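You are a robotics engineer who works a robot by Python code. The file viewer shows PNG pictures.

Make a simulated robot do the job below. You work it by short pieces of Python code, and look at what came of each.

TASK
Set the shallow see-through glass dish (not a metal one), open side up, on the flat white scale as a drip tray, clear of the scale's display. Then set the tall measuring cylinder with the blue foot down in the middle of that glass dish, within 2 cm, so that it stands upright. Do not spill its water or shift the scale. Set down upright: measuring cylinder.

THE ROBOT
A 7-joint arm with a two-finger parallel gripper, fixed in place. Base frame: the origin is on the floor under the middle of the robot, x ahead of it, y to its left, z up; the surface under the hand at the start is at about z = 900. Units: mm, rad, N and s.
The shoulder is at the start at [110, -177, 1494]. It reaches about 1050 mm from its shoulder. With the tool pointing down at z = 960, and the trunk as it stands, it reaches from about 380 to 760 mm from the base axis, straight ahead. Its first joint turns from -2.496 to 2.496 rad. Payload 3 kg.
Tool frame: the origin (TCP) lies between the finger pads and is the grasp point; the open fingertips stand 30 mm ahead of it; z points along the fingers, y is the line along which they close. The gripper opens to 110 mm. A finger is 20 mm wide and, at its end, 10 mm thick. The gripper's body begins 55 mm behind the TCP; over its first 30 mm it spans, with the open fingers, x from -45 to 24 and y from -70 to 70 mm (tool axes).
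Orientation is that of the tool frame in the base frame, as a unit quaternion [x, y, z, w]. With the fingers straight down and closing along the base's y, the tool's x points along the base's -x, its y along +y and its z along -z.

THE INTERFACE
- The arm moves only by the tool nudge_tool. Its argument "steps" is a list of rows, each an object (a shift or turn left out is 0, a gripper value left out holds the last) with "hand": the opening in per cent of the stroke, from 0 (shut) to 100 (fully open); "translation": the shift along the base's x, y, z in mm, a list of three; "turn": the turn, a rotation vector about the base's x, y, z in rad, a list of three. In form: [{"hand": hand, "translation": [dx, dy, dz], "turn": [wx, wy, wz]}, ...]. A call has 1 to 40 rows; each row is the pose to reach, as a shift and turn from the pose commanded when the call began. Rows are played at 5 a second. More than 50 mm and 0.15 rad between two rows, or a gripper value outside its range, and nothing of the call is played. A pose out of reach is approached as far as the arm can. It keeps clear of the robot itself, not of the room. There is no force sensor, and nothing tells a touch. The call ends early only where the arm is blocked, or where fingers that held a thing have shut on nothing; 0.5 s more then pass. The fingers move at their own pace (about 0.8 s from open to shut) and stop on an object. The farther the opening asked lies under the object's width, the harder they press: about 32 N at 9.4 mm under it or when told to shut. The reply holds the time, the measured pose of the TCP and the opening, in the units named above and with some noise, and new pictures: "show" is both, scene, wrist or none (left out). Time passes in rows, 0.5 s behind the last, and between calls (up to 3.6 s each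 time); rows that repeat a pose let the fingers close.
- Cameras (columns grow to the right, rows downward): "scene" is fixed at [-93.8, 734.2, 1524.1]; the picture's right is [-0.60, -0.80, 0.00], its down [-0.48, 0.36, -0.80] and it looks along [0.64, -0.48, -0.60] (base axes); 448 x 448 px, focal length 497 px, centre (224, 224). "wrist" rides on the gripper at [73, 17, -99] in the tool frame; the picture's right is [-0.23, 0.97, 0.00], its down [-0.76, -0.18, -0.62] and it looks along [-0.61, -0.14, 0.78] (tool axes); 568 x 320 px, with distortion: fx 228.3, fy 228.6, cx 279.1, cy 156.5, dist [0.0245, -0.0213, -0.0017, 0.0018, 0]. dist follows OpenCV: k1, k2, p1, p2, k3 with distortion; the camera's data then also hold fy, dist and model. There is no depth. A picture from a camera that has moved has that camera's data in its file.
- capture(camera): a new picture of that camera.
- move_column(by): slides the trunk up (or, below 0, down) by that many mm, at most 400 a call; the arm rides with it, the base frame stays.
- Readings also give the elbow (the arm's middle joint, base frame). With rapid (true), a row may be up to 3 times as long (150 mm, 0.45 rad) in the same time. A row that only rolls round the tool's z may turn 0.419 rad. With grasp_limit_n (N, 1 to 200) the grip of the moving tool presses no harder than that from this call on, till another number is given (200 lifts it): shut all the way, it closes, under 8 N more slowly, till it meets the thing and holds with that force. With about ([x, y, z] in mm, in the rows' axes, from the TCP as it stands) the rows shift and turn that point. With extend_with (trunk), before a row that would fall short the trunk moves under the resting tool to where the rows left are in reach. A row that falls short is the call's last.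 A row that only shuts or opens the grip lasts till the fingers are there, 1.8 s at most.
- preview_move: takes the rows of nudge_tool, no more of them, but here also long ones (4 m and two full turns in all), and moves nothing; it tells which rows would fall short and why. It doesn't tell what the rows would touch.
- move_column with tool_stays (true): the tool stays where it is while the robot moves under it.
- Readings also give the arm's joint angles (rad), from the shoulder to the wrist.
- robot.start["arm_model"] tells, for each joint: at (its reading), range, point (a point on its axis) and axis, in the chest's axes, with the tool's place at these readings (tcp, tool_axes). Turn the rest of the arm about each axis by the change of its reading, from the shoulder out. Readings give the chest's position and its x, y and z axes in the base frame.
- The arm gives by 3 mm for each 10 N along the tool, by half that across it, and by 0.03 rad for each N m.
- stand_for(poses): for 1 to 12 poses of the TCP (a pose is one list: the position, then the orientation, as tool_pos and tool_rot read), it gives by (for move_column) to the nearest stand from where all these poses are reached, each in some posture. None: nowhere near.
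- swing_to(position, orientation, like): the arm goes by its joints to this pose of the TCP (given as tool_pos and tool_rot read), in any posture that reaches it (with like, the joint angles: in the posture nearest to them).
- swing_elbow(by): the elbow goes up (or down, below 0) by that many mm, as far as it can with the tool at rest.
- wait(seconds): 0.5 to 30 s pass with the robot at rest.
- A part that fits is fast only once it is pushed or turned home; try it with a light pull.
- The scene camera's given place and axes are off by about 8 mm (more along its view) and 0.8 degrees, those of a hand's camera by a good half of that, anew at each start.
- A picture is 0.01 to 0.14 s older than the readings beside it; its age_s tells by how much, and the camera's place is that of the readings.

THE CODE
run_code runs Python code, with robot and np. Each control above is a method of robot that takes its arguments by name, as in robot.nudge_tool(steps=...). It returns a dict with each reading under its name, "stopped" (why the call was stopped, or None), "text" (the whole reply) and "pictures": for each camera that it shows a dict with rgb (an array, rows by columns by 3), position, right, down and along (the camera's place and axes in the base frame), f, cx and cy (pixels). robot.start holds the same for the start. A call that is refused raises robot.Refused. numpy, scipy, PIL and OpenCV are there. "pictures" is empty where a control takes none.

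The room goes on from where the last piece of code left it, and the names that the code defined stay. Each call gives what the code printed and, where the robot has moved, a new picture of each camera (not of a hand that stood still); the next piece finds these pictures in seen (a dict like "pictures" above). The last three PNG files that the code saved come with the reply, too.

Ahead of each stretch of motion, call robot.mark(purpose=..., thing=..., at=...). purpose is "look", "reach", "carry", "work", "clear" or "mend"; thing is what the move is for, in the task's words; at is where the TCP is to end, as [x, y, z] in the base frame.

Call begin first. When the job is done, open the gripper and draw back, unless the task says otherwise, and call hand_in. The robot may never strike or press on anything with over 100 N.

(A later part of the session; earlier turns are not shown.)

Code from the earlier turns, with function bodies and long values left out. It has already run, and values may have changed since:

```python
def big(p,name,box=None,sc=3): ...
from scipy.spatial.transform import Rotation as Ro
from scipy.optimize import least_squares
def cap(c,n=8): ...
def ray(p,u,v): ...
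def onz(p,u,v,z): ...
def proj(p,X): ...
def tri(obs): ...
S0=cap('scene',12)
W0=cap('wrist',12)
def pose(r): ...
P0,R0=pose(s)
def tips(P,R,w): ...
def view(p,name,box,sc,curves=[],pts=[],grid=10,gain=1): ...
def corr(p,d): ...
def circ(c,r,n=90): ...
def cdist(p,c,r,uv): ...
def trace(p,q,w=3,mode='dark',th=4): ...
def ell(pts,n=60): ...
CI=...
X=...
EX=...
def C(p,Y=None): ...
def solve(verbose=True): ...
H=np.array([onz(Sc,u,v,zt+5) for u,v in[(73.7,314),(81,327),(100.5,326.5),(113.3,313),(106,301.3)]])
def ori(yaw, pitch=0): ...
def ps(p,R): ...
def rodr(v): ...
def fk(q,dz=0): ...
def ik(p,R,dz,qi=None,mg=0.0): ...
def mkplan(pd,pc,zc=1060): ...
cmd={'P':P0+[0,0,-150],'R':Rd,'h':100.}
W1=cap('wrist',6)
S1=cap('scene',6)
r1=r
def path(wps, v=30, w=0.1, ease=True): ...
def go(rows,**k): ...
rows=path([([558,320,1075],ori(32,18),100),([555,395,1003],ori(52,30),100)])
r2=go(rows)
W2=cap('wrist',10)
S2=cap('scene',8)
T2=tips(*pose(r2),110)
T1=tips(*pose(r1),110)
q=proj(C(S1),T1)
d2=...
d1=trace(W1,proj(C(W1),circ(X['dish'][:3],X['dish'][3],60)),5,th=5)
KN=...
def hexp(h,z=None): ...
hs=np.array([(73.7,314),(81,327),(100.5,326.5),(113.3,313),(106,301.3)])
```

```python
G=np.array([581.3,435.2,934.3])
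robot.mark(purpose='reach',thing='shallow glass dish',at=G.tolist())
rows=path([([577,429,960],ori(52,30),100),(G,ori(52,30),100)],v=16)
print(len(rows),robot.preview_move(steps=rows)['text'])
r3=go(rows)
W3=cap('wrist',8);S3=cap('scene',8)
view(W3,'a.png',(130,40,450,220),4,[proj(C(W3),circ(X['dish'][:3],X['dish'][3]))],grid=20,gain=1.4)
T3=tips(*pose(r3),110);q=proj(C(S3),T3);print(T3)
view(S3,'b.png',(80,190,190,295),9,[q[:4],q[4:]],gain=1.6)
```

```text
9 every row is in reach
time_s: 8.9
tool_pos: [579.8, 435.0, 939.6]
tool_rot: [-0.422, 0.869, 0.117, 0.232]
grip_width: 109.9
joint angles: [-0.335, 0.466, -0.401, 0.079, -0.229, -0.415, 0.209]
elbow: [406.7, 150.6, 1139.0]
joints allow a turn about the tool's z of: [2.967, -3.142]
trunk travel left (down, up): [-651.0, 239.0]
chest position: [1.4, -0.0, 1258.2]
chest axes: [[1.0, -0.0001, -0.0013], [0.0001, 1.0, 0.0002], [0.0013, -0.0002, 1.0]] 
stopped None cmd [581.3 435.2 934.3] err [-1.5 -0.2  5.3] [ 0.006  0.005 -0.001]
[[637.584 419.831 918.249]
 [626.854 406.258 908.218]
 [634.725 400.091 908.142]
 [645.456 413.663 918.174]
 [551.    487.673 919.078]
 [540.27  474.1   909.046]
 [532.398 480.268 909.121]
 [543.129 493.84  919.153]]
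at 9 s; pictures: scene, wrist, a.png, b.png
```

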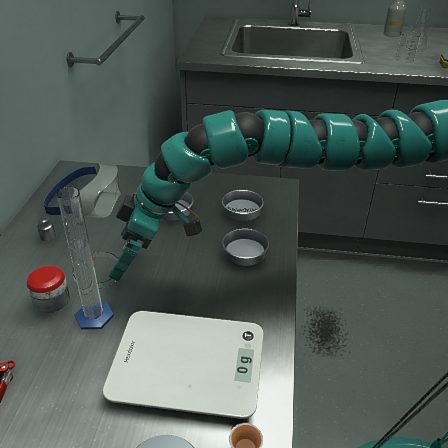

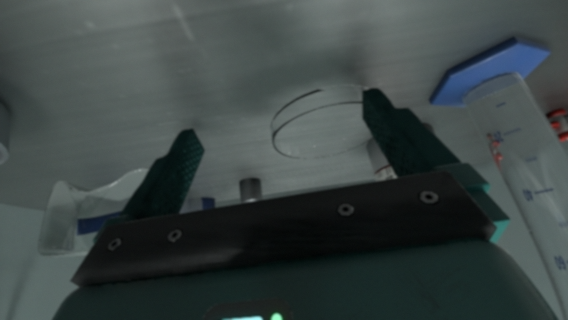

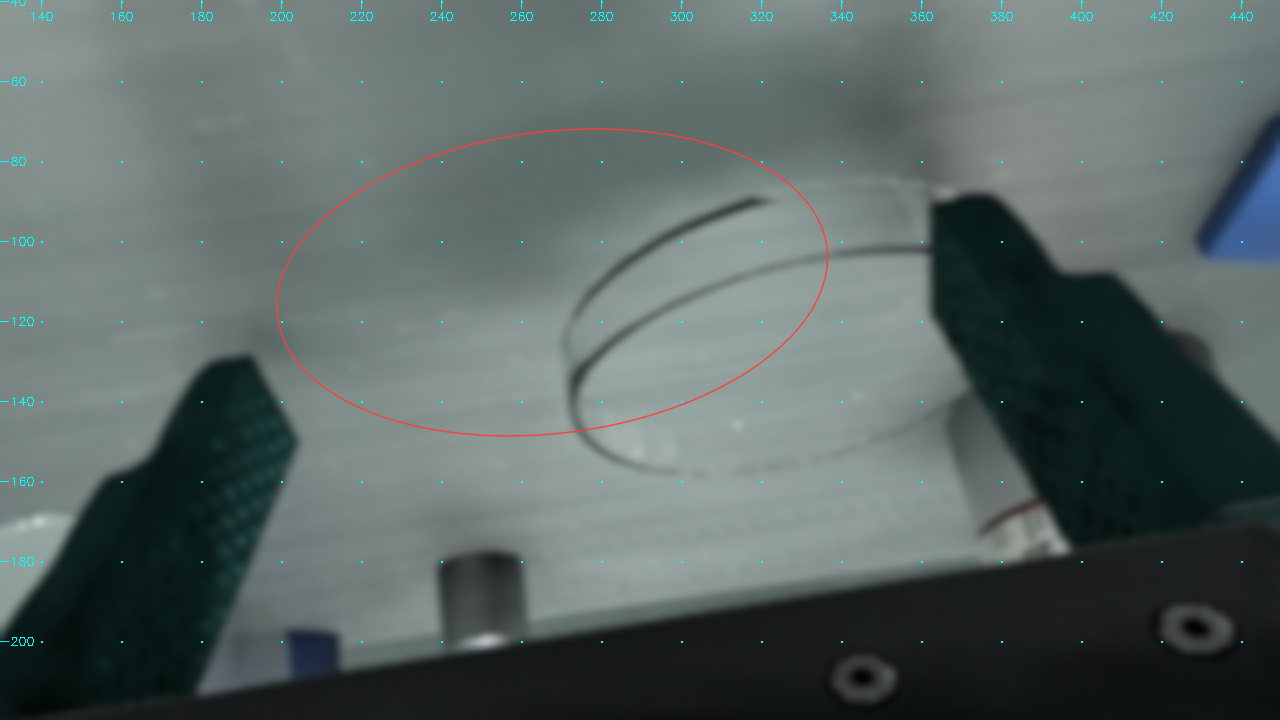

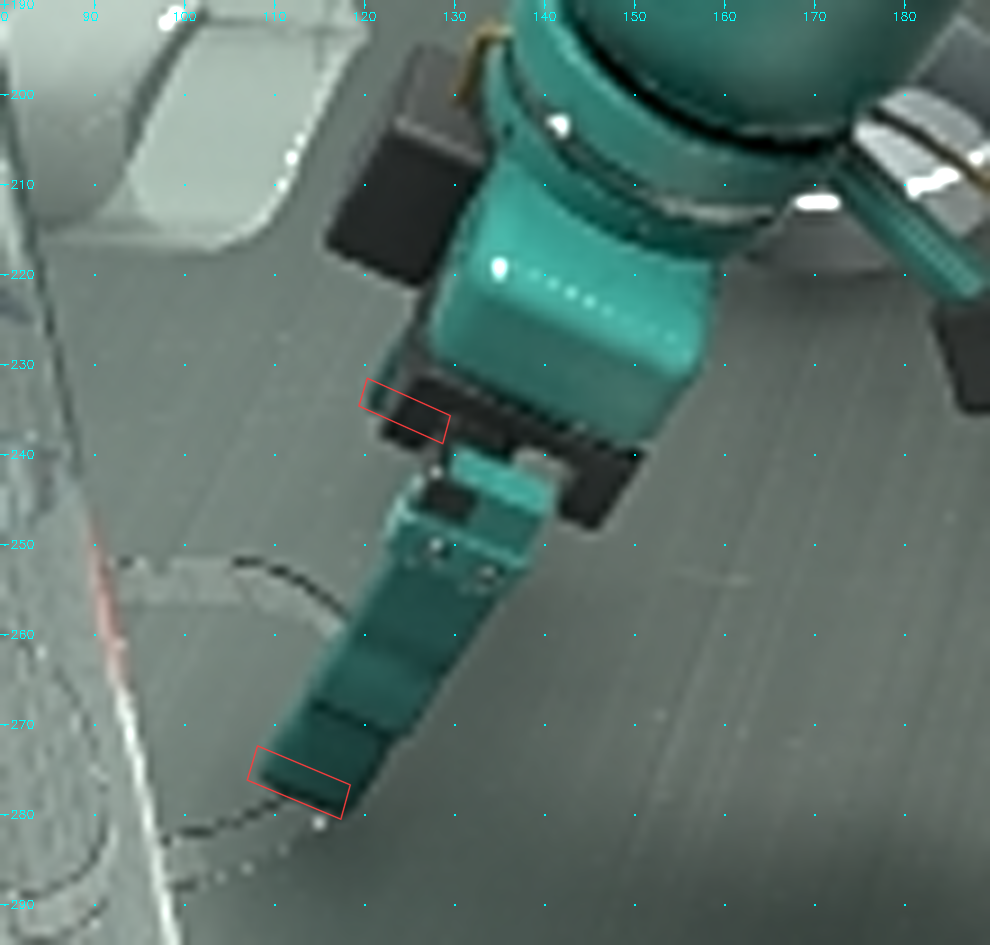

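```python
def fitc(obs,c0,r,freez=False):
    f=lambda x:np.concatenate([cdist(C(p),[x[0],x[1],x[2] if freez else c0[2]],r,uv) for p,uv in obs])
    o=least_squares(f,c0[:3] if freez else c0[:2],loss='soft_l1');return o.x,np.sqrt((o.fun**2).mean())
w=[(273,140),(280,128),(300,114),(320,106.5),(340,103),(358,102),(277,150),(295,157),(330,155),(360,144)]
sc=[(95,252.3),(107,252),(113,254.5),(117.5,258),(98,282.5),(104,281.3),(110,279)]
print(fitc([(W3,w)],[580,490,914],42.9),fitc([(S3,sc)],[580,490,914],42.9),fitc([(W3,w),(S3,sc)],[580,490,914],42.9,True))
def tcp_from(W):
    M0=np.c_[W0['right'],W0['down'],W0['along']];M=np.c_[W['right'],W['down'],W['along']];D=M@M0.T
    return W['position']+D@(P0-W0['position']),Ro.from_matrix(D)*R0
print(tcp_from(W3)[0],tcp_from(seen['wrist'])[0]);Wn=cap('wrist',8);Sn=cap('scene',8);print(tcp_from(Wn)[0])
print({k:v for k,v in robot.capture(camera='wrist').items() if k!='pictures'})
c,_=fitc([(W3,w),(S3,sc)],[580,490,914],42.9)
view(Wn,'a.png',(250,20,568,200),4,[proj(C(Wn),circ([*c,914],42.9)),proj(C(Wn),circ([*c,901],43.7)),proj(C(Wn),hexp(X['hex']))],grid=20,gain=1.4)
view(Sn,'b.png',(20,180,160,340),7,[proj(C(Sn),circ([*c,914],42.9)),proj(C(Sn),hexp(X['hex']))],gain=1.6)
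big(np.clip(np.abs(Sn['f32']-S0['f32'])*5,0,255).astype(np.uint8),'c.png',(0,140,310,448),3)
```

```text
(array([581.979, 496.307]), np.float64(0.46330391077566896)) (array([582.183, 496.153]), np.float64(0.23966043076127314)) (array([581.391, 495.756, 914.508]), np.float64(0.3466879235750766))
[579.013 436.484 939.129] [579.013 436.484 939.129]
[579.013 436.484 939.129]
{'stopped': None, 'text': 'taken', 'taken': ''}
at 9 s; pictures: a.png, b.png, c.png
```

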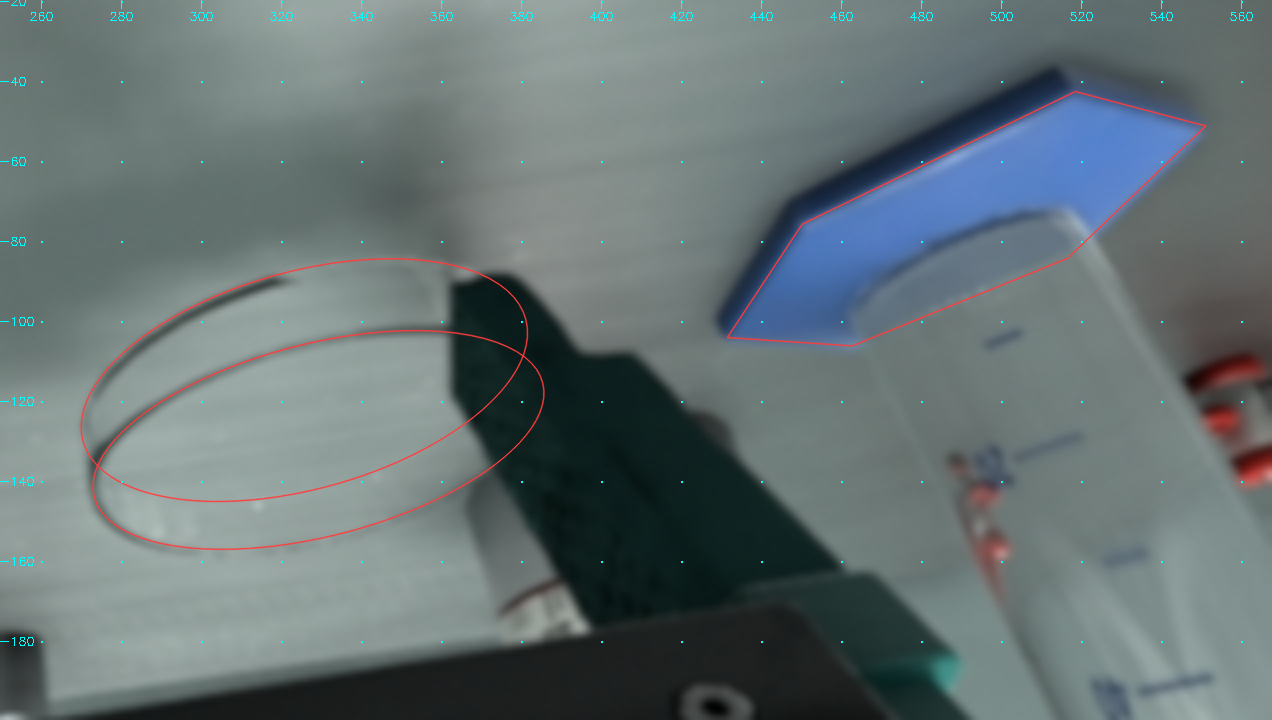

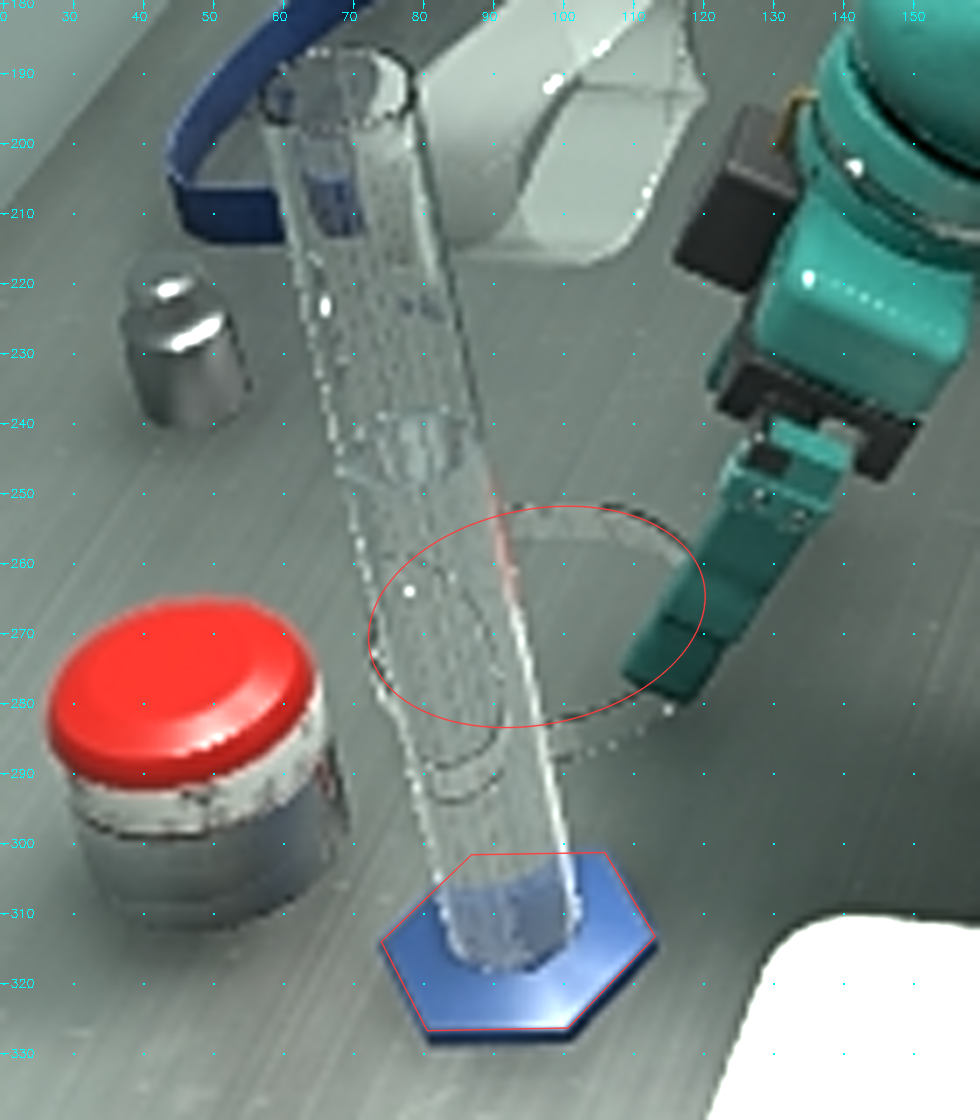

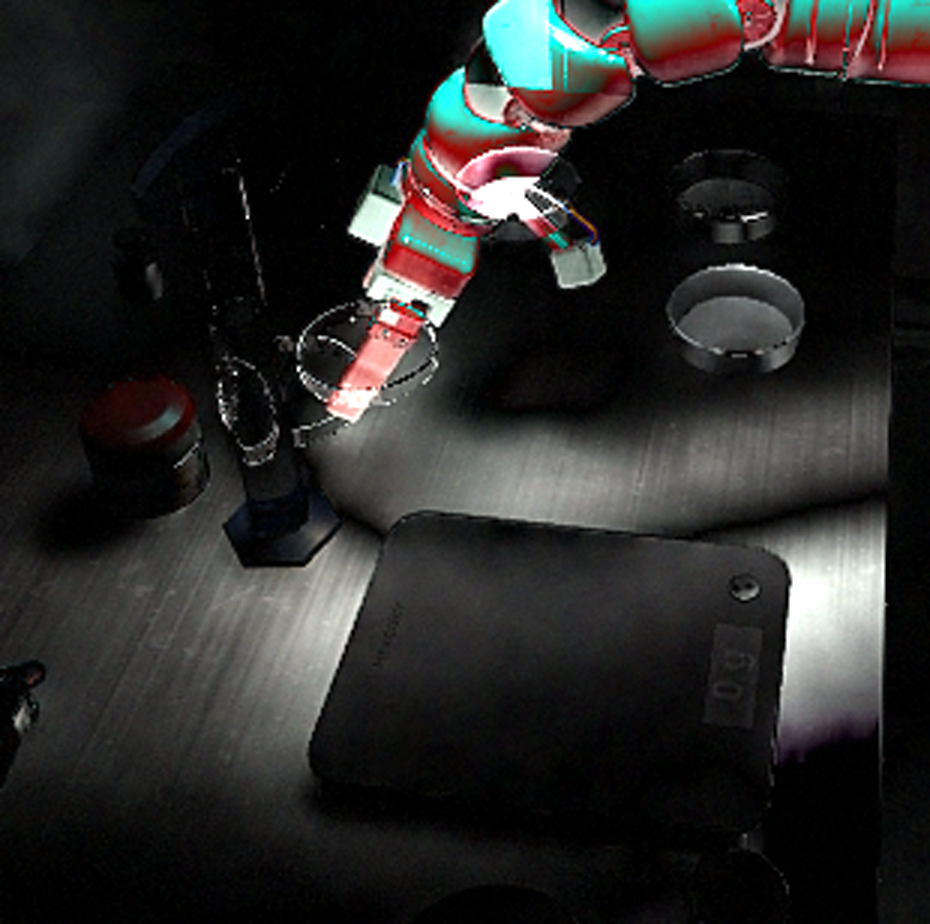

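```python
def boxpts(lo,hi,st=5):
    return np.array(np.meshgrid(*[np.linspace(a,b,max(2,int((b-a)/st)+1)) for a,b in zip(lo,hi)])).reshape(3,-1).T
def handpts(w):
    f=np.r_[boxpts([-10,w/2,5],[10,w/2+10,30]),boxpts([-11,w/2,-45],[11,w/2+15,5]),boxpts([-13,w/2,-70],[13,w/2+17,-45])]
    return np.r_[f,f*[1,-1,1],boxpts([-24,-65,-125],[24,65,-55],8),boxpts([-47,-35,-110],[-24,35,-70],8),boxpts([60,0,-130],[100,35,-88],8),boxpts([-45,-45,-220],[45,45,-125],10)]
def clear(rows,cyl=(487.7,548),w=None):
    out=[]
    for l in rows:
        P=cmd['P']+l['translation'];R=Ro.from_rotvec(l['turn'])*cmd['R'];Q=P+R.apply(handpts(w or l['hand']*1.1))
        d=np.hypot(np.maximum(np.linalg.norm(Q[:,:2]-cyl,axis=1)-16,0),np.maximum(Q[:,2]-1148,0)).min()
        df=np.hypot(np.maximum(np.linalg.norm(Q[:,:2]-cyl,axis=1)-32.5,0),np.maximum(Q[:,2]-908,0)).min()
        dj=np.hypot(np.maximum(np.linalg.norm(Q[:,:2]-[574,591],axis=1)-37,0),np.maximum(Q[:,2]-960,0)).min()
        out.append([*P,d,df,dj,Q[:,2].min()])
    return np.array(out).round(1)
D=np.array([582,496.2])
yw=70;u=np.array([np.cos(np.radians(yw)),np.sin(np.radians(yw))]);Rg=ori(yw,45)
G=np.r_[D-14.1*u,931.5];PG=np.r_[D-22*u,957]
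rows=path([([579,435,955],ori(53,31),100),([575,455,964],ori(63,39),100),(PG,Rg,100)],v=8,w=.045)
print(clear(rows));print(robot.preview_move(steps=rows+path([(G,Rg,100)])[-1:])['text']);print(clear(path([(G,Rg,100)])[-1:]))
q=np.array(r3['joint angles']);print(fk(q,-150)[0])
for p in(PG,G): q,e=ik(p,Rg,-150,q);print(q,e)
```

```text
[[581.2 435.2 935.4  59.6  46.5  64.5 904.4]
 [580.9 435.1 938.6  59.5  46.8  64.7 907.6]
 [580.5 435.1 943.4  59.3  47.7  64.9 912.5]
 [579.9 435.  949.   59.1  49.   65.3 918.1]
 [579.2 435.  953.9  58.8  50.3  65.8 923. ]
 [578.5 435.5 956.8  58.1  50.8  66.  926. ]
 [577.6 437.9 959.3  55.9  49.9  65.1 928.6]
 [576.6 442.  961.5  52.6  47.9  63.2 931. ]
 [575.8 447.1 963.   48.2  45.2  60.8 932.9]
 [575.2 452.3 963.9  43.7  42.3  58.4 934.1]
 [574.9 456.9 963.9  39.9  39.7  56.2 934.4]
 [574.7 461.5 963.   36.4  36.7  53.3 933.8]
 [574.6 465.8 961.6  33.2  33.5  50.5 932.7]
 [574.5 469.7 959.9  30.4  30.5  48.1 931.3]
 [574.5 472.8 958.4  28.3  28.1  46.2 930. ]
 [574.5 474.8 957.4  27.   26.4  44.9 929.1]
 [574.5 475.5 957.   26.6  25.8  44.5 928.7]]
every row is in reach
[[577.2 483.  931.5  25.1  10.1  36.7 903.2]]
[585.884 411.549 928.042]
[-0.389  0.434 -0.345  0.141 -0.008 -0.384 -0.231] 0.0016088840891335706
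[-0.504  0.42  -0.255  0.15   0.058 -0.379 -0.292] 0.001561067788935332
at 9 s; pictures: scene, wrist
```

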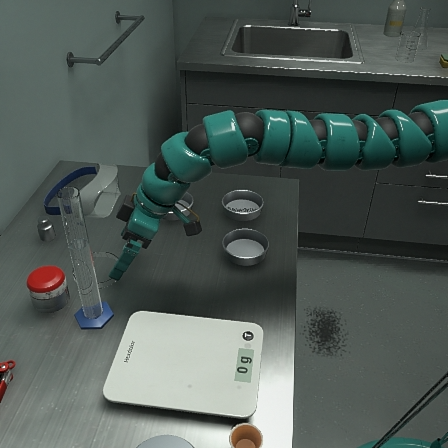

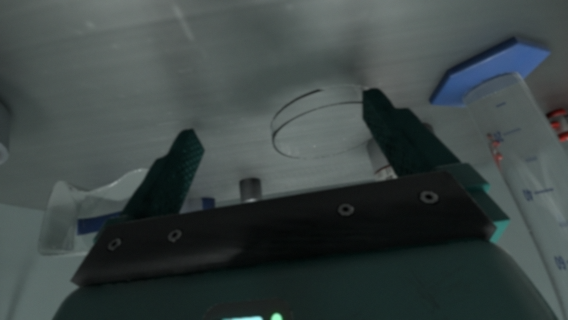

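```python
robot.mark(purpose='mend',thing='shallow glass dish',at=PG.tolist())
r4=go(rows)
W4=cap('wrist',8);S4=cap('scene',8)
view(W4,'a.png',(130,20,568,220),3,[proj(C(W4),circ([*D,914],42.9)),proj(C(W4),hexp(X['hex']))],grid=20,gain=1.4)
T4=tips(*pose(r4),110);q=proj(C(S4),T4);print(T4)
view(S4,'b.png',(30,180,200,335),6,[q[:4],q[4:],proj(C(S4),circ([*D,914],42.9))],gain=1.6)
```

```text
time_s: 12.7
tool_pos: [573.4, 476.1, 959.2]
tool_rot: [-0.529, 0.759, 0.218, 0.312]
grip_width: 110.0
joint angles: [-0.229, 0.452, -0.443, 0.066, -0.051, -0.309, -0.168]
elbow: [416.5, 128.5, 1124.3]
joints allow a turn about the tool's z of: [3.316, -2.793]
trunk travel left (down, up): [-651.0, 239.0]
chest position: [2.4, 0.6, 1258.1]
chest axes: [[1.0, 0.0, -0.0017], [0.0, 1.0, -0.0003], [0.0017, 0.0003, 1.0]] 
stopped None cmd [574.476 475.527 957.   ] err [-1.076  0.573  2.2  ] [-0.004  0.002 -0.004]
[[634.753 483.561 944.877]
 [629.828 470.232 930.803]
 [639.211 466.774 930.794]
 [644.136 480.103 944.868]
 [531.538 521.598 944.968]
 [526.614 508.269 930.894]
 [517.231 511.726 930.902]
 [522.155 525.056 944.976]]
at 13 s; pictures: scene, wrist, a.png, b.png
```

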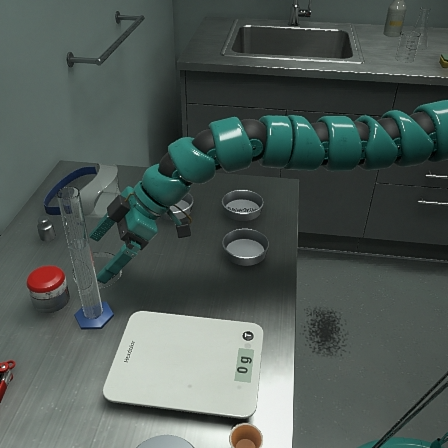

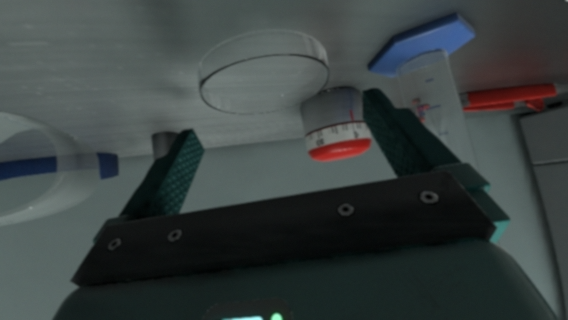

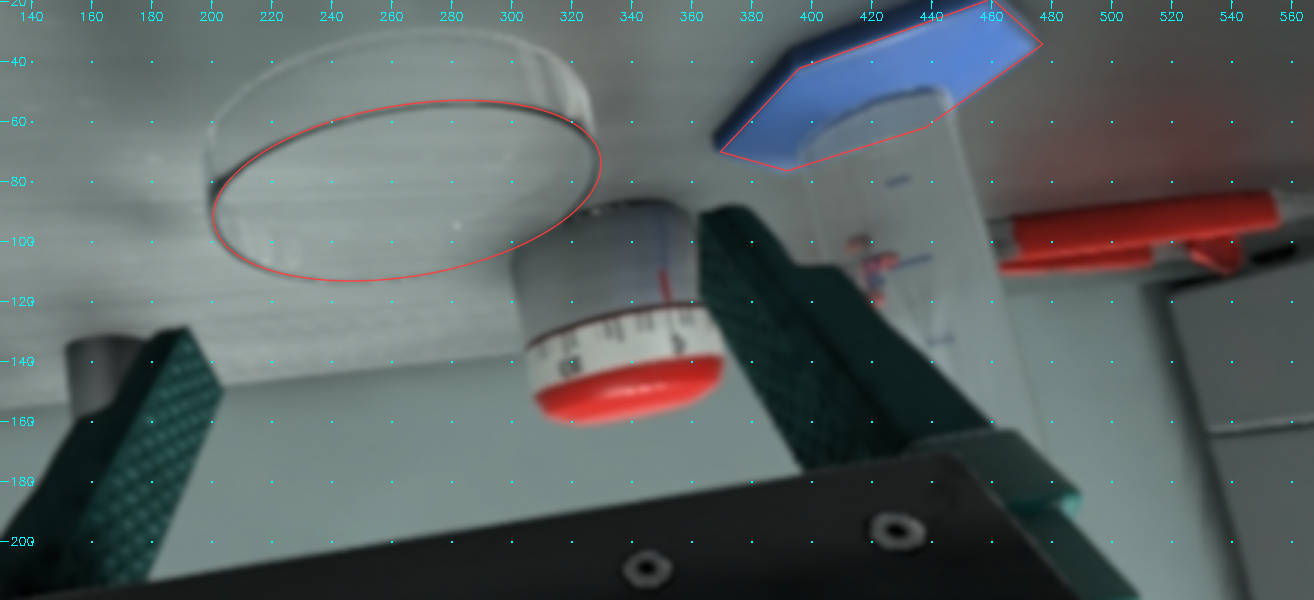

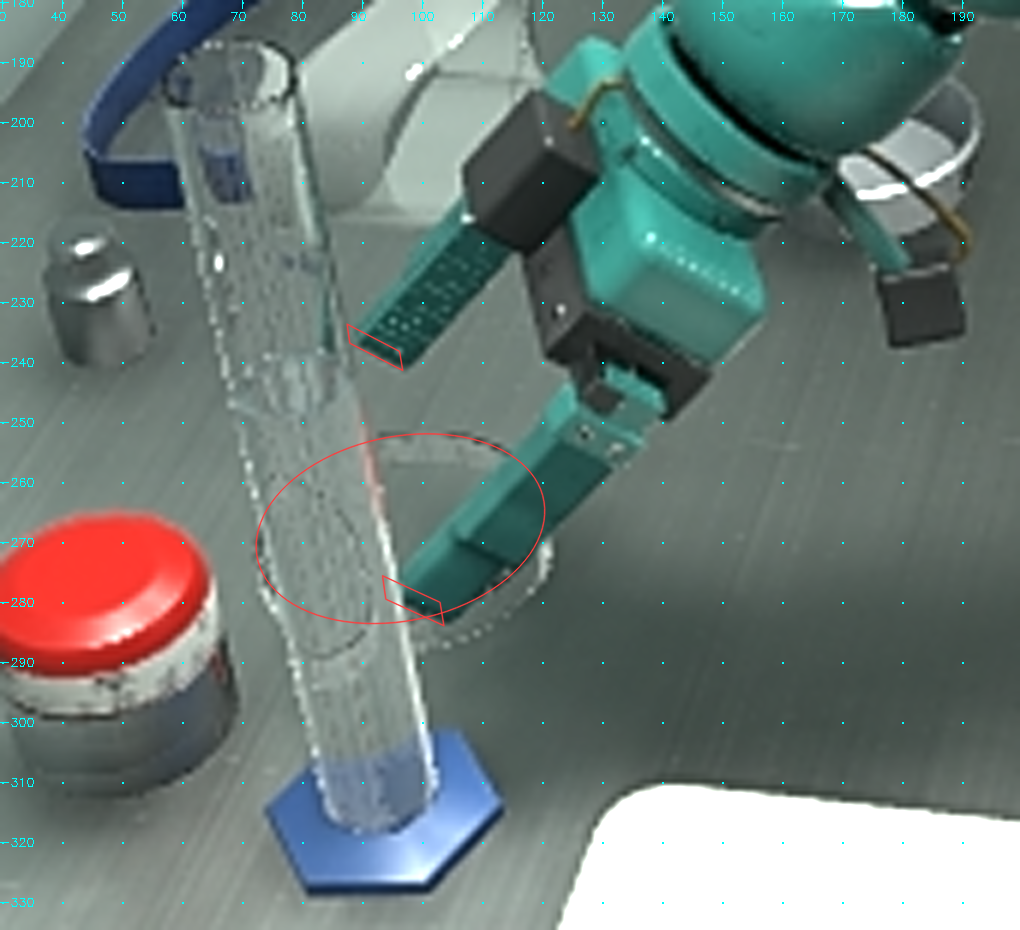

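```python
cmd['P']=cmd['P']+[-1.3,0.2,1.8]
G=np.r_[D+[.4,-.3]-13.8*u,931.0]
robot.mark(purpose='reach',thing='shallow glass dish',at=G.tolist())
rows=path([(G,Rg,96)],v=8)
r5=go(rows)
W5=cap('wrist',8);S5=cap('scene',8)
view(W5,'a.png',(130,40,520,220),3,[proj(C(W5),circ([*D,914],42.9)),proj(C(W5),hexp(X['hex']))],grid=20,gain=1.4)
T5=tips(*pose(r5),r5['grip_width']);q=proj(C(S5),T5);print(T5)
view(S5,'b.png',(30,180,200,335),6,[q[:4],q[4:],proj(C(S5),circ([*D,914],42.9))],gain=1.6)
```

```text
time_s: 14.2
tool_pos: [577.8, 483.3, 931.1]
tool_rot: [-0.528, 0.757, 0.22, 0.316]
grip_width: 106.3
joint angles: [-0.293, 0.457, -0.396, 0.04, -0.002, -0.271, -0.201]
elbow: [416.8, 134.3, 1115.2]
joints allow a turn about the tool's z of: [3.316, -2.793]
trunk travel left (down, up): [-651.0, 239.0]
chest position: [2.4, 0.7, 1258.1]
chest axes: [[1.0, 0.0, -0.0018], [0.0, 1.0, -0.0003], [0.0018, 0.0003, 1.0]] 
stopped None cmd [577.68  482.932 931.   ] err [0.12  0.368 0.1  ] [ 0.005 -0.002 -0.004]
[[637.484 491.531 917.134]
 [632.628 478.325 902.92 ]
 [642.011 474.868 902.927]
 [646.867 488.074 917.14 ]
 [537.737 528.278 917.069]
 [532.881 515.072 902.855]
 [523.498 518.529 902.849]
 [528.354 531.735 917.062]]
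at 14 s; pictures: scene, wrist, a.png, b.png
```

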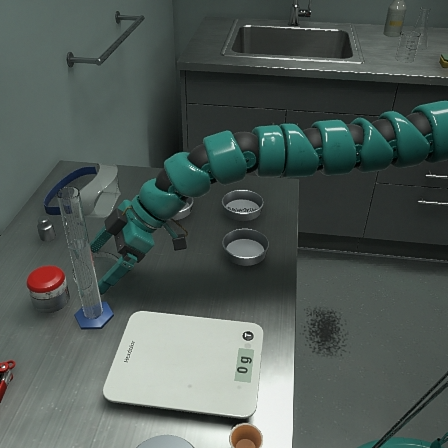

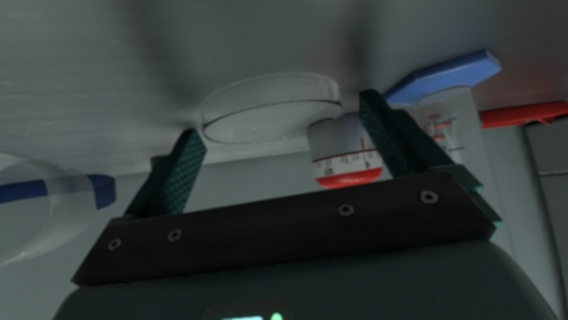

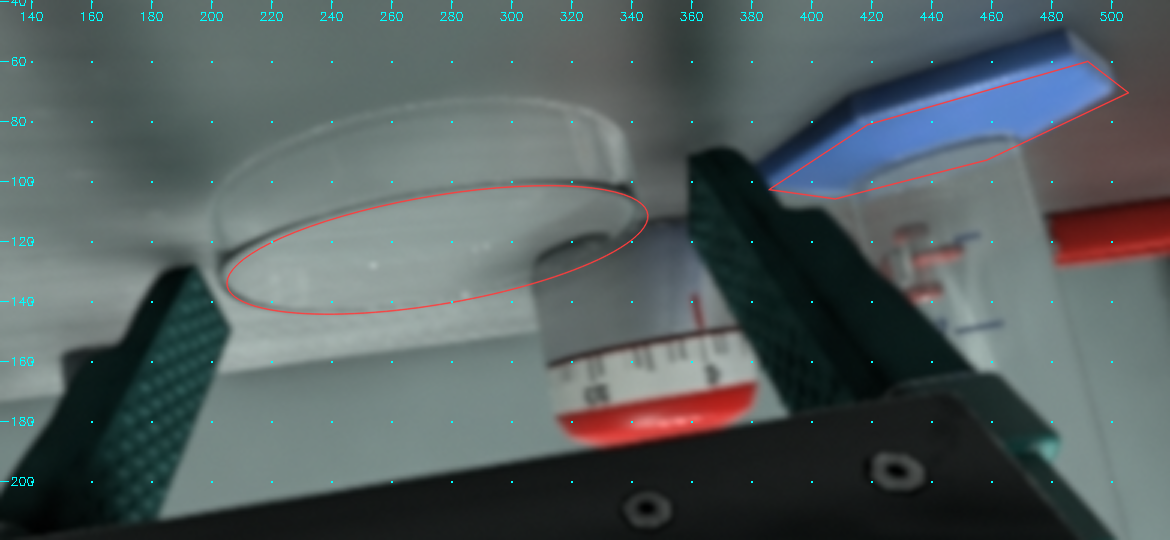

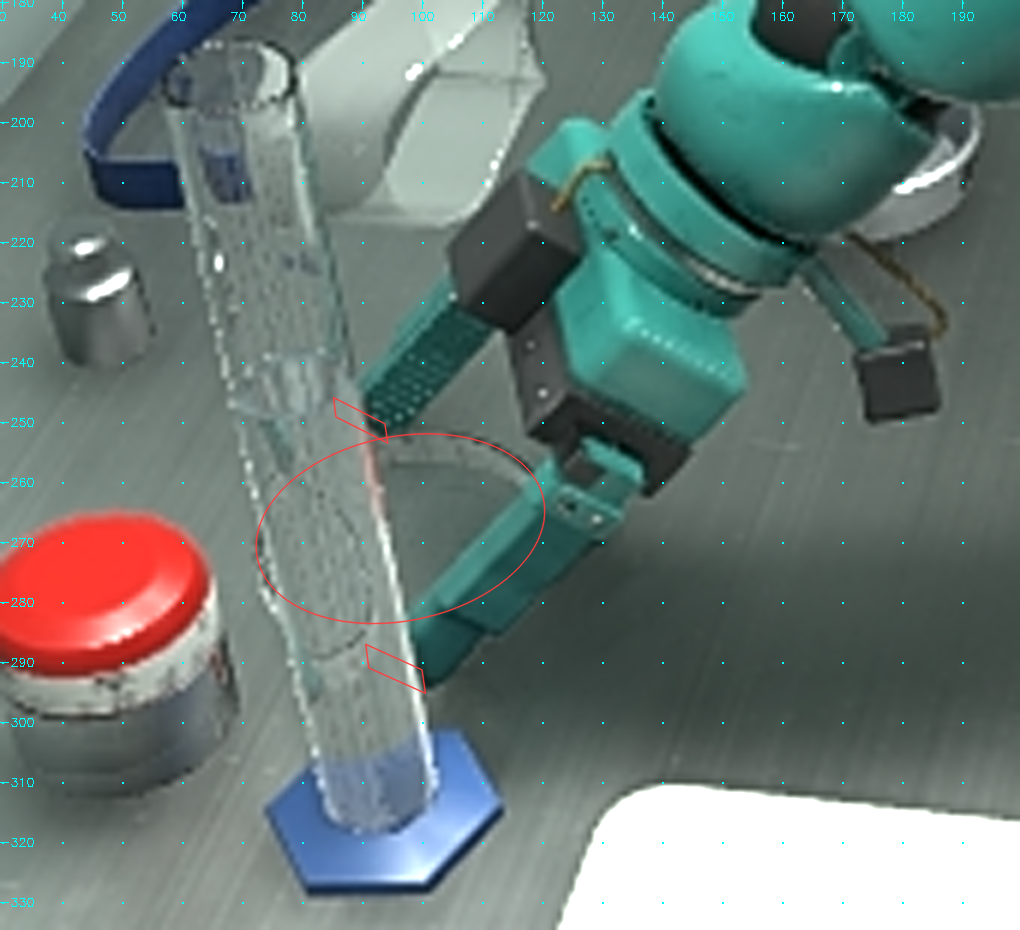

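```python
r6=go([dict(hand=0.)],grasp_limit_n=12)
W6=cap('wrist',8)
view(W6,'a.png',(160,50,420,190),5,grid=20,gain=1.6)
for z in(915,920,925):
    K=np.array([onz(C(S0),a,b,z) for a,b in[(132,310),(264.5,323),(255,418),(98.5,398.5)]]);print(K.mean(0),K[:,:2].round().tolist())
wps=[([574,474,958],Rg,0),([545,415,980],ori(68,45),0),([470,392,985],ori(66,45),0),([385,420,985],ori(67,45),0),([325,465,985],Rg,0)]
rows=path(wps,v=22)
print(clear(rows,w=88));print(robot.preview_move(steps=rows+path([([317,474,950],Rg,0)])[-1:])['text'])
```

```text
time_s: 16.5
tool_pos: [577.9, 483.3, 931.3]
tool_rot: [-0.529, 0.759, 0.219, 0.312]
grip_width: 86.9
joint angles: [-0.3, 0.459, -0.391, 0.04, 0.003, -0.274, -0.201]
elbow: [420.1, 134.9, 1114.9]
joints allow a turn about the tool's z of: [3.316, -2.793]
trunk travel left (down, up): [-651.0, 239.0]
chest position: [2.4, 0.7, 1258.0]
chest axes: [[1.0, 0.0, -0.0018], [0.0, 1.0, -0.0003], [0.0018, 0.0003, 1.0]] 
stopped None cmd [577.68  482.932 931.   ] err [0.22  0.368 0.3  ] [-0.003  0.003 -0.003]
[313.184 476.932 915.   ] [[449.0, 496.0], [297.0, 338.0], [177.0, 459.0], [330.0, 614.0]]
[309.866 478.974 920.   ] [[445.0, 498.0], [293.0, 341.0], [175.0, 461.0], [327.0, 615.0]]
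[306.548 481.016 925.   ] [[440.0, 500.0], [290.0, 345.0], [173.0, 463.0], [323.0, 616.0]]
[[577.6 482.6 932.9  35.6  21.5  35.4 904.7]
 [577.2 481.6 938.6  36.   22.9  36.5 910.3]
 [576.3 479.3 947.   36.9  26.2  38.9 918.7]
 [574.6 475.4 956.   37.5  32.1  43.2 927.7]
 [571.9 468.4 962.6  39.2  39.   50.7 934.4]
 [567.  455.1 969.   45.3  49.4  64.6 940.7]
 [559.8 437.5 974.5  56.2  62.9  83.1 946.2]
 [550.4 420.7 978.7  68.2  75.8 101.8 950.4]
 [538.4 410.7 981.   75.4  83.1 115.5 952.7]
 [520.4 402.3 982.9  82.7  89.9 130.8 954.6]
 [498.4 395.7 984.3  92.3  98.  147.7 956. ]
 [475.9 392.2 985.  102.9 106.8 159.8 956.7]
 [455.3 393.3 985.  110.7 113.3 164.6 956.7]
 [434.9 398.4 985.  117.8 119.2 167.4 956.7]
 [415.2 406.  985.  119.3 120.5 168.9 956.7]
 [396.9 414.3 985.  115.1 116.9 171.  956.7]
 [380.8 422.1 985.  113.3 115.4 174.  956.7]
 [366.6 430.4 985.  111.3 113.7 176.8 956.7]
 [354.3 439.1 985.  109.9 112.6 179.1 956.7]
 [344.1 447.3 985.  109.4 112.1 181.1 956.7]
 [335.9 454.5 985.  109.5 112.3 182.9 956.7]
 [330.  460.1 985.  110.  112.7 184.4 956.7]
 [326.3 463.7 985.  110.6 113.1 185.4 956.7]
 [325.  465.  985.  110.8 113.3 185.7 956.7]]
every row is in reach
at 17 s; pictures: scene, wrist, a.png
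```

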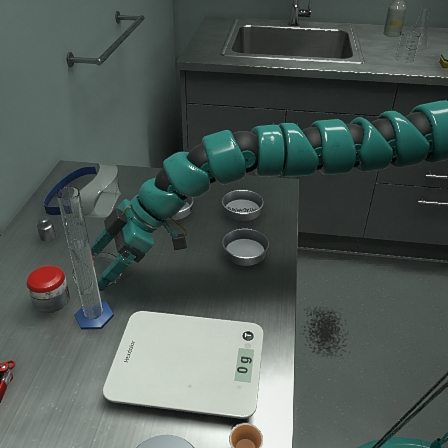

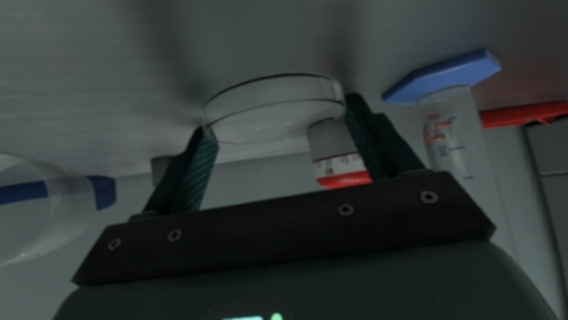

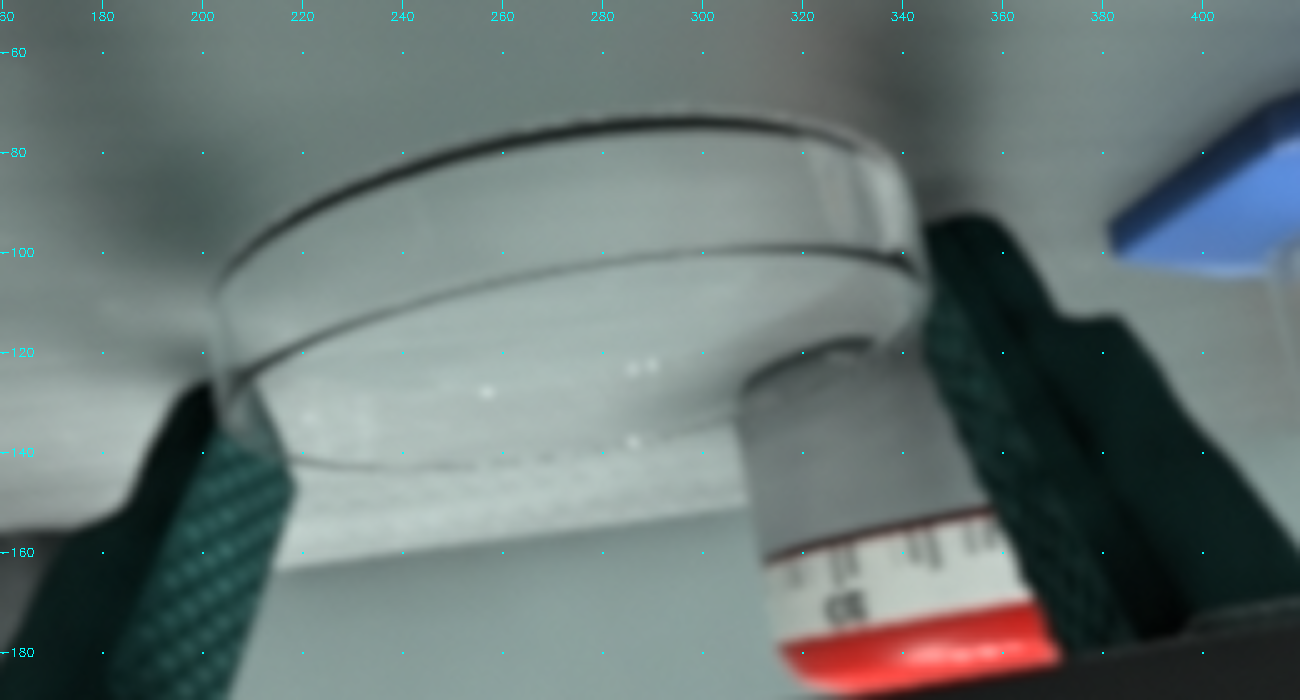

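```python
robot.mark(purpose='carry',thing='shallow glass dish',at=[317,474,950])
wps=[([574,474,958],Rg,0),([545,425,982],ori(68,45),0),([465,412,990],ori(66,45),0)]
rows=path(wps,v=18)
print(clear(rows,w=88)[:,3].min(),{k:v for k,v in robot.preview_move(steps=rows).items() if k!='pictures'})
r7=go(rows)
W7=cap('wrist',8);S7=cap('scene',8)
view(W7,'a.png',(160,0,568,200),3,grid=20,gain=1.3)
```

```text
35.7 {'stopped': None, 'text': 'every row is in reach', 'every row is in reach': ''}
time_s: 20.1
tool_pos: [465.6, 412.6, 989.8]
tool_rot: [-0.505, 0.775, 0.207, 0.319]
grip_width: 86.9
joint angles: [-0.59, 0.232, -0.506, 0.405, -0.628, -0.536, -0.454]
elbow: [243.1, 143.5, 1052.0]
joints allow a turn about the tool's z of: [3.316, -3.142]
trunk travel left (down, up): [-651.0, 239.0]
chest position: [0.9, 1.1, 1259.9]
chest axes: [[1.0, 0.0, -0.001], [0.0, 1.0, -0.0002], [0.001, 0.0002, 1.0]] 
stopped None cmd [465. 412. 990.] err [ 0.6  0.6 -0.2] [-0.005  0.001  0.003]
at 20 s; pictures: scene, wrist, a.png
```

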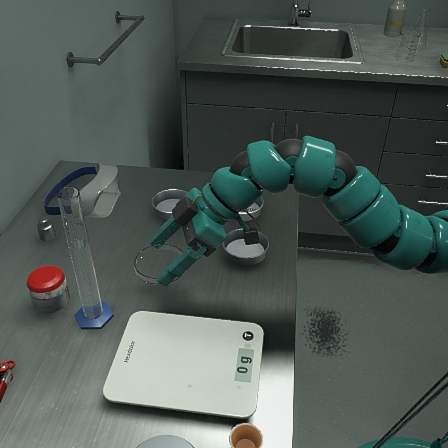

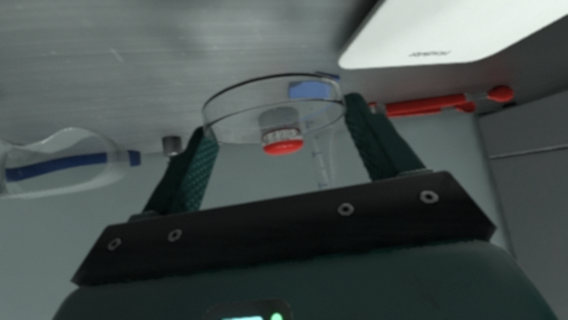

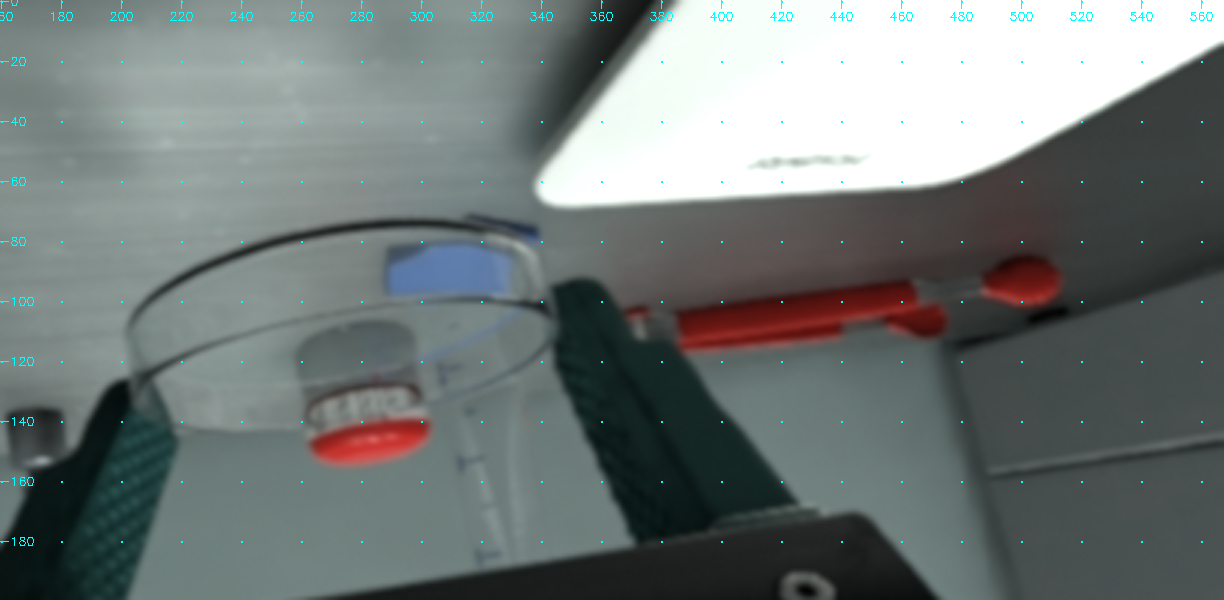

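```python
print(tri([(C(S0),129,351.3),(C(W7),428.5,53.3)]))
from scipy.spatial import cKDTree
def edge(p,a,b,n=25,w=3): 
    q=np.linspace(a,b,n+2);return trace(p,q,w,'grad',8)[1:-1]
eS=[edge(S0,(148,311),(248,321.5)),edge(S0,(127,322),(104,384))]
def scaleh(W,eW):
    for a,b in zip(eS,eW):
        if b is None: continue
        def f(z):
            A=np.array([onz(C(S0),*x,z[0]) for x in a])[:,:2];B=np.array([onz(C(W),*x,z[0]) for x in b])[:,:2]
            n=np.linalg.svd(A-A.mean(0))[2][1];n*=np.sign(n[0]);return (B-A.mean(0))@n
        o=least_squares(f,[918.]);print(o.x,o.fun.std(),o.jac.mean())
scaleh(W7,[edge(W7,(382,4),(343,52)),edge(W7,(355,68),(465,61.5))])
DT=np.array([320,489.])
rows=path([([385,435,990],ori(68,45),0),([*(DT-13.8*u),975],Rg,0)],v=22)
r8=go(rows)
W8=cap('wrist',8);S8=cap('scene',8)
view(W8,'a.png',(100,0,500,180),3,grid=20,gain=1.1)
view(S8,'b.png',(90,280,300,440),5,gain=1.1)
```

```text
(array([375.2, 542.1, 918.1]), [array([-0.3, -0.3]), array([ 0.6, -0.7])])
[917.67] 0.06936179704875466 1.952397283159889
[918.681] 0.20413540918198742 -1.5286205781024789
time_s: 23.0
tool_pos: [315.2, 476.3, 974.3]
tool_rot: [-0.53, 0.758, 0.218, 0.311]
grip_width: 86.9
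joint angles: [-0.913, 0.222, -0.487, 0.408, -0.754, -0.51, -0.288]
elbow: [138.1, 168.2, 1040.8]
joints allow a turn about the tool's z of: [3.316, -3.316]
trunk travel left (down, up): [-651.0, 239.0]
chest position: [0.2, 1.6, 1259.3]
chest axes: [[1.0, -0.0001, -0.0005], [0.0001, 1.0, -0.0005], [0.0005, 0.0005, 1.0]] 
stopped None cmd [315.28  476.032 975.   ] err [-0.08   0.268 -0.7  ] [-0.005  0.003 -0.001]
at 23 s; pictures: scene, wrist, a.png, b.png
```

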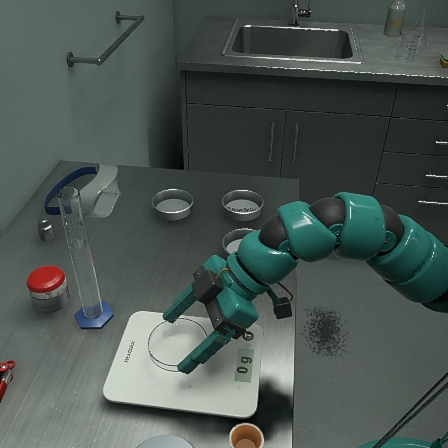

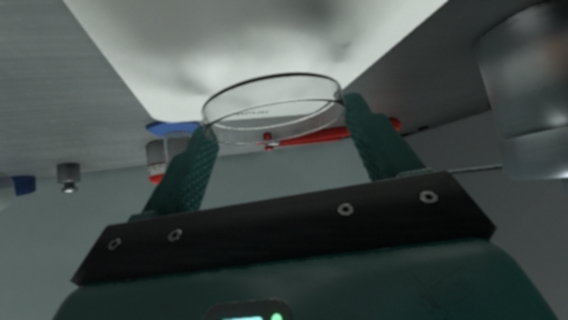

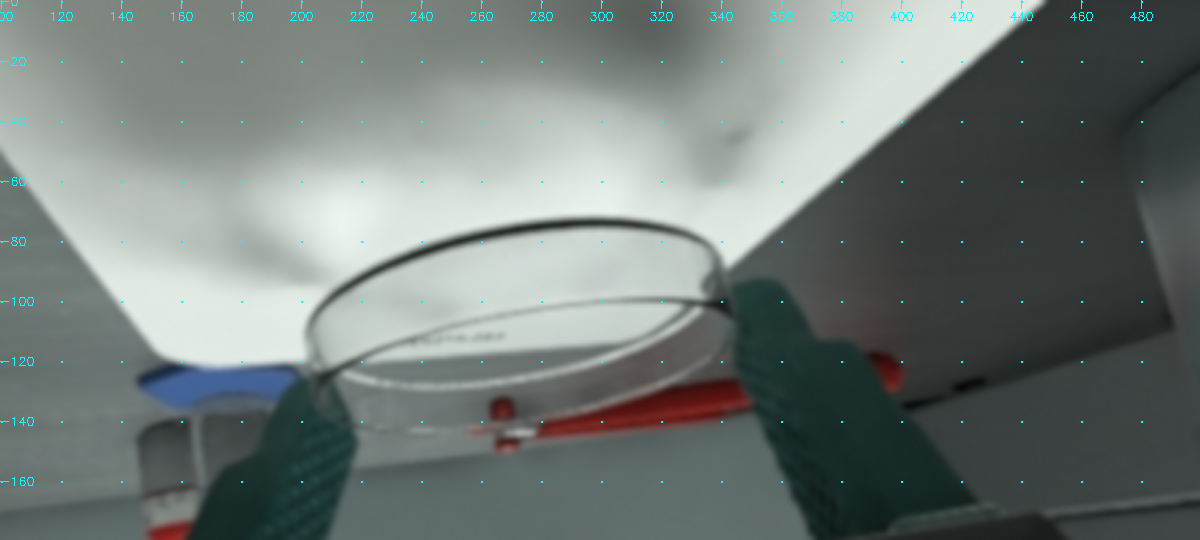

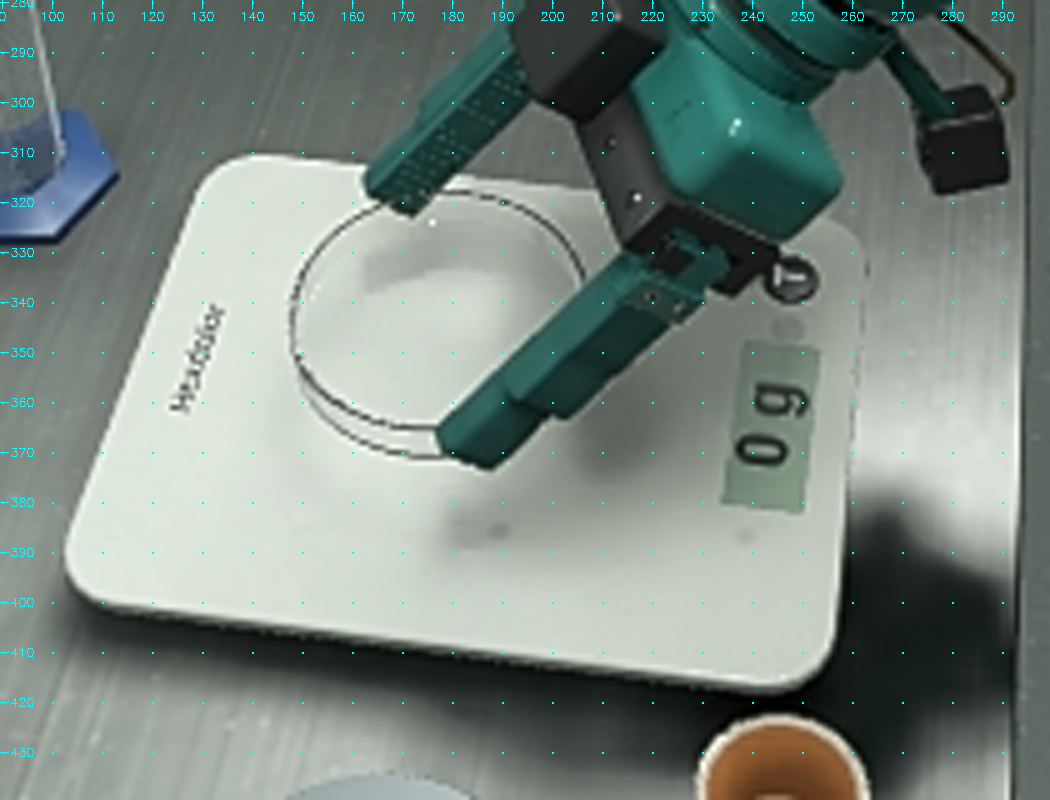

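```python
r9=go(path([([*(DT-13.8*u),948.6],Rg,0)],v=8))
W9=cap('wrist',8);S9=cap('scene',8)
view(W9,'a.png',(160,50,420,190),5,grid=20,gain=1.1)
view(S9,'b.png',(90,280,300,440),5,[proj(C(S9),circ([*DT,931],42.9))],gain=1.1)
```

```text
time_s: 24.3
tool_pos: [314.4, 475.6, 948.7]
tool_rot: [-0.53, 0.758, 0.219, 0.312]
grip_width: 86.9
joint angles: [-0.899, 0.206, -0.483, 0.401, -0.737, -0.487, -0.286]
elbow: [136.0, 164.2, 1023.5]
joints allow a turn about the tool's z of: [3.316, -3.316]
trunk travel left (down, up): [-651.0, 239.0]
chest position: [0.3, 1.4, 1259.4]
chest axes: [[1.0, 0.0, -0.0005], [0.0, 1.0, -0.0003], [0.0005, 0.0003, 1.0]] 
stopped None cmd [315.28  476.032 948.6  ] err [-0.88  -0.432  0.1  ] [-0.003  0.002 -0.001]
at 24 s; pictures: scene, wrist, a.png, b.png
```

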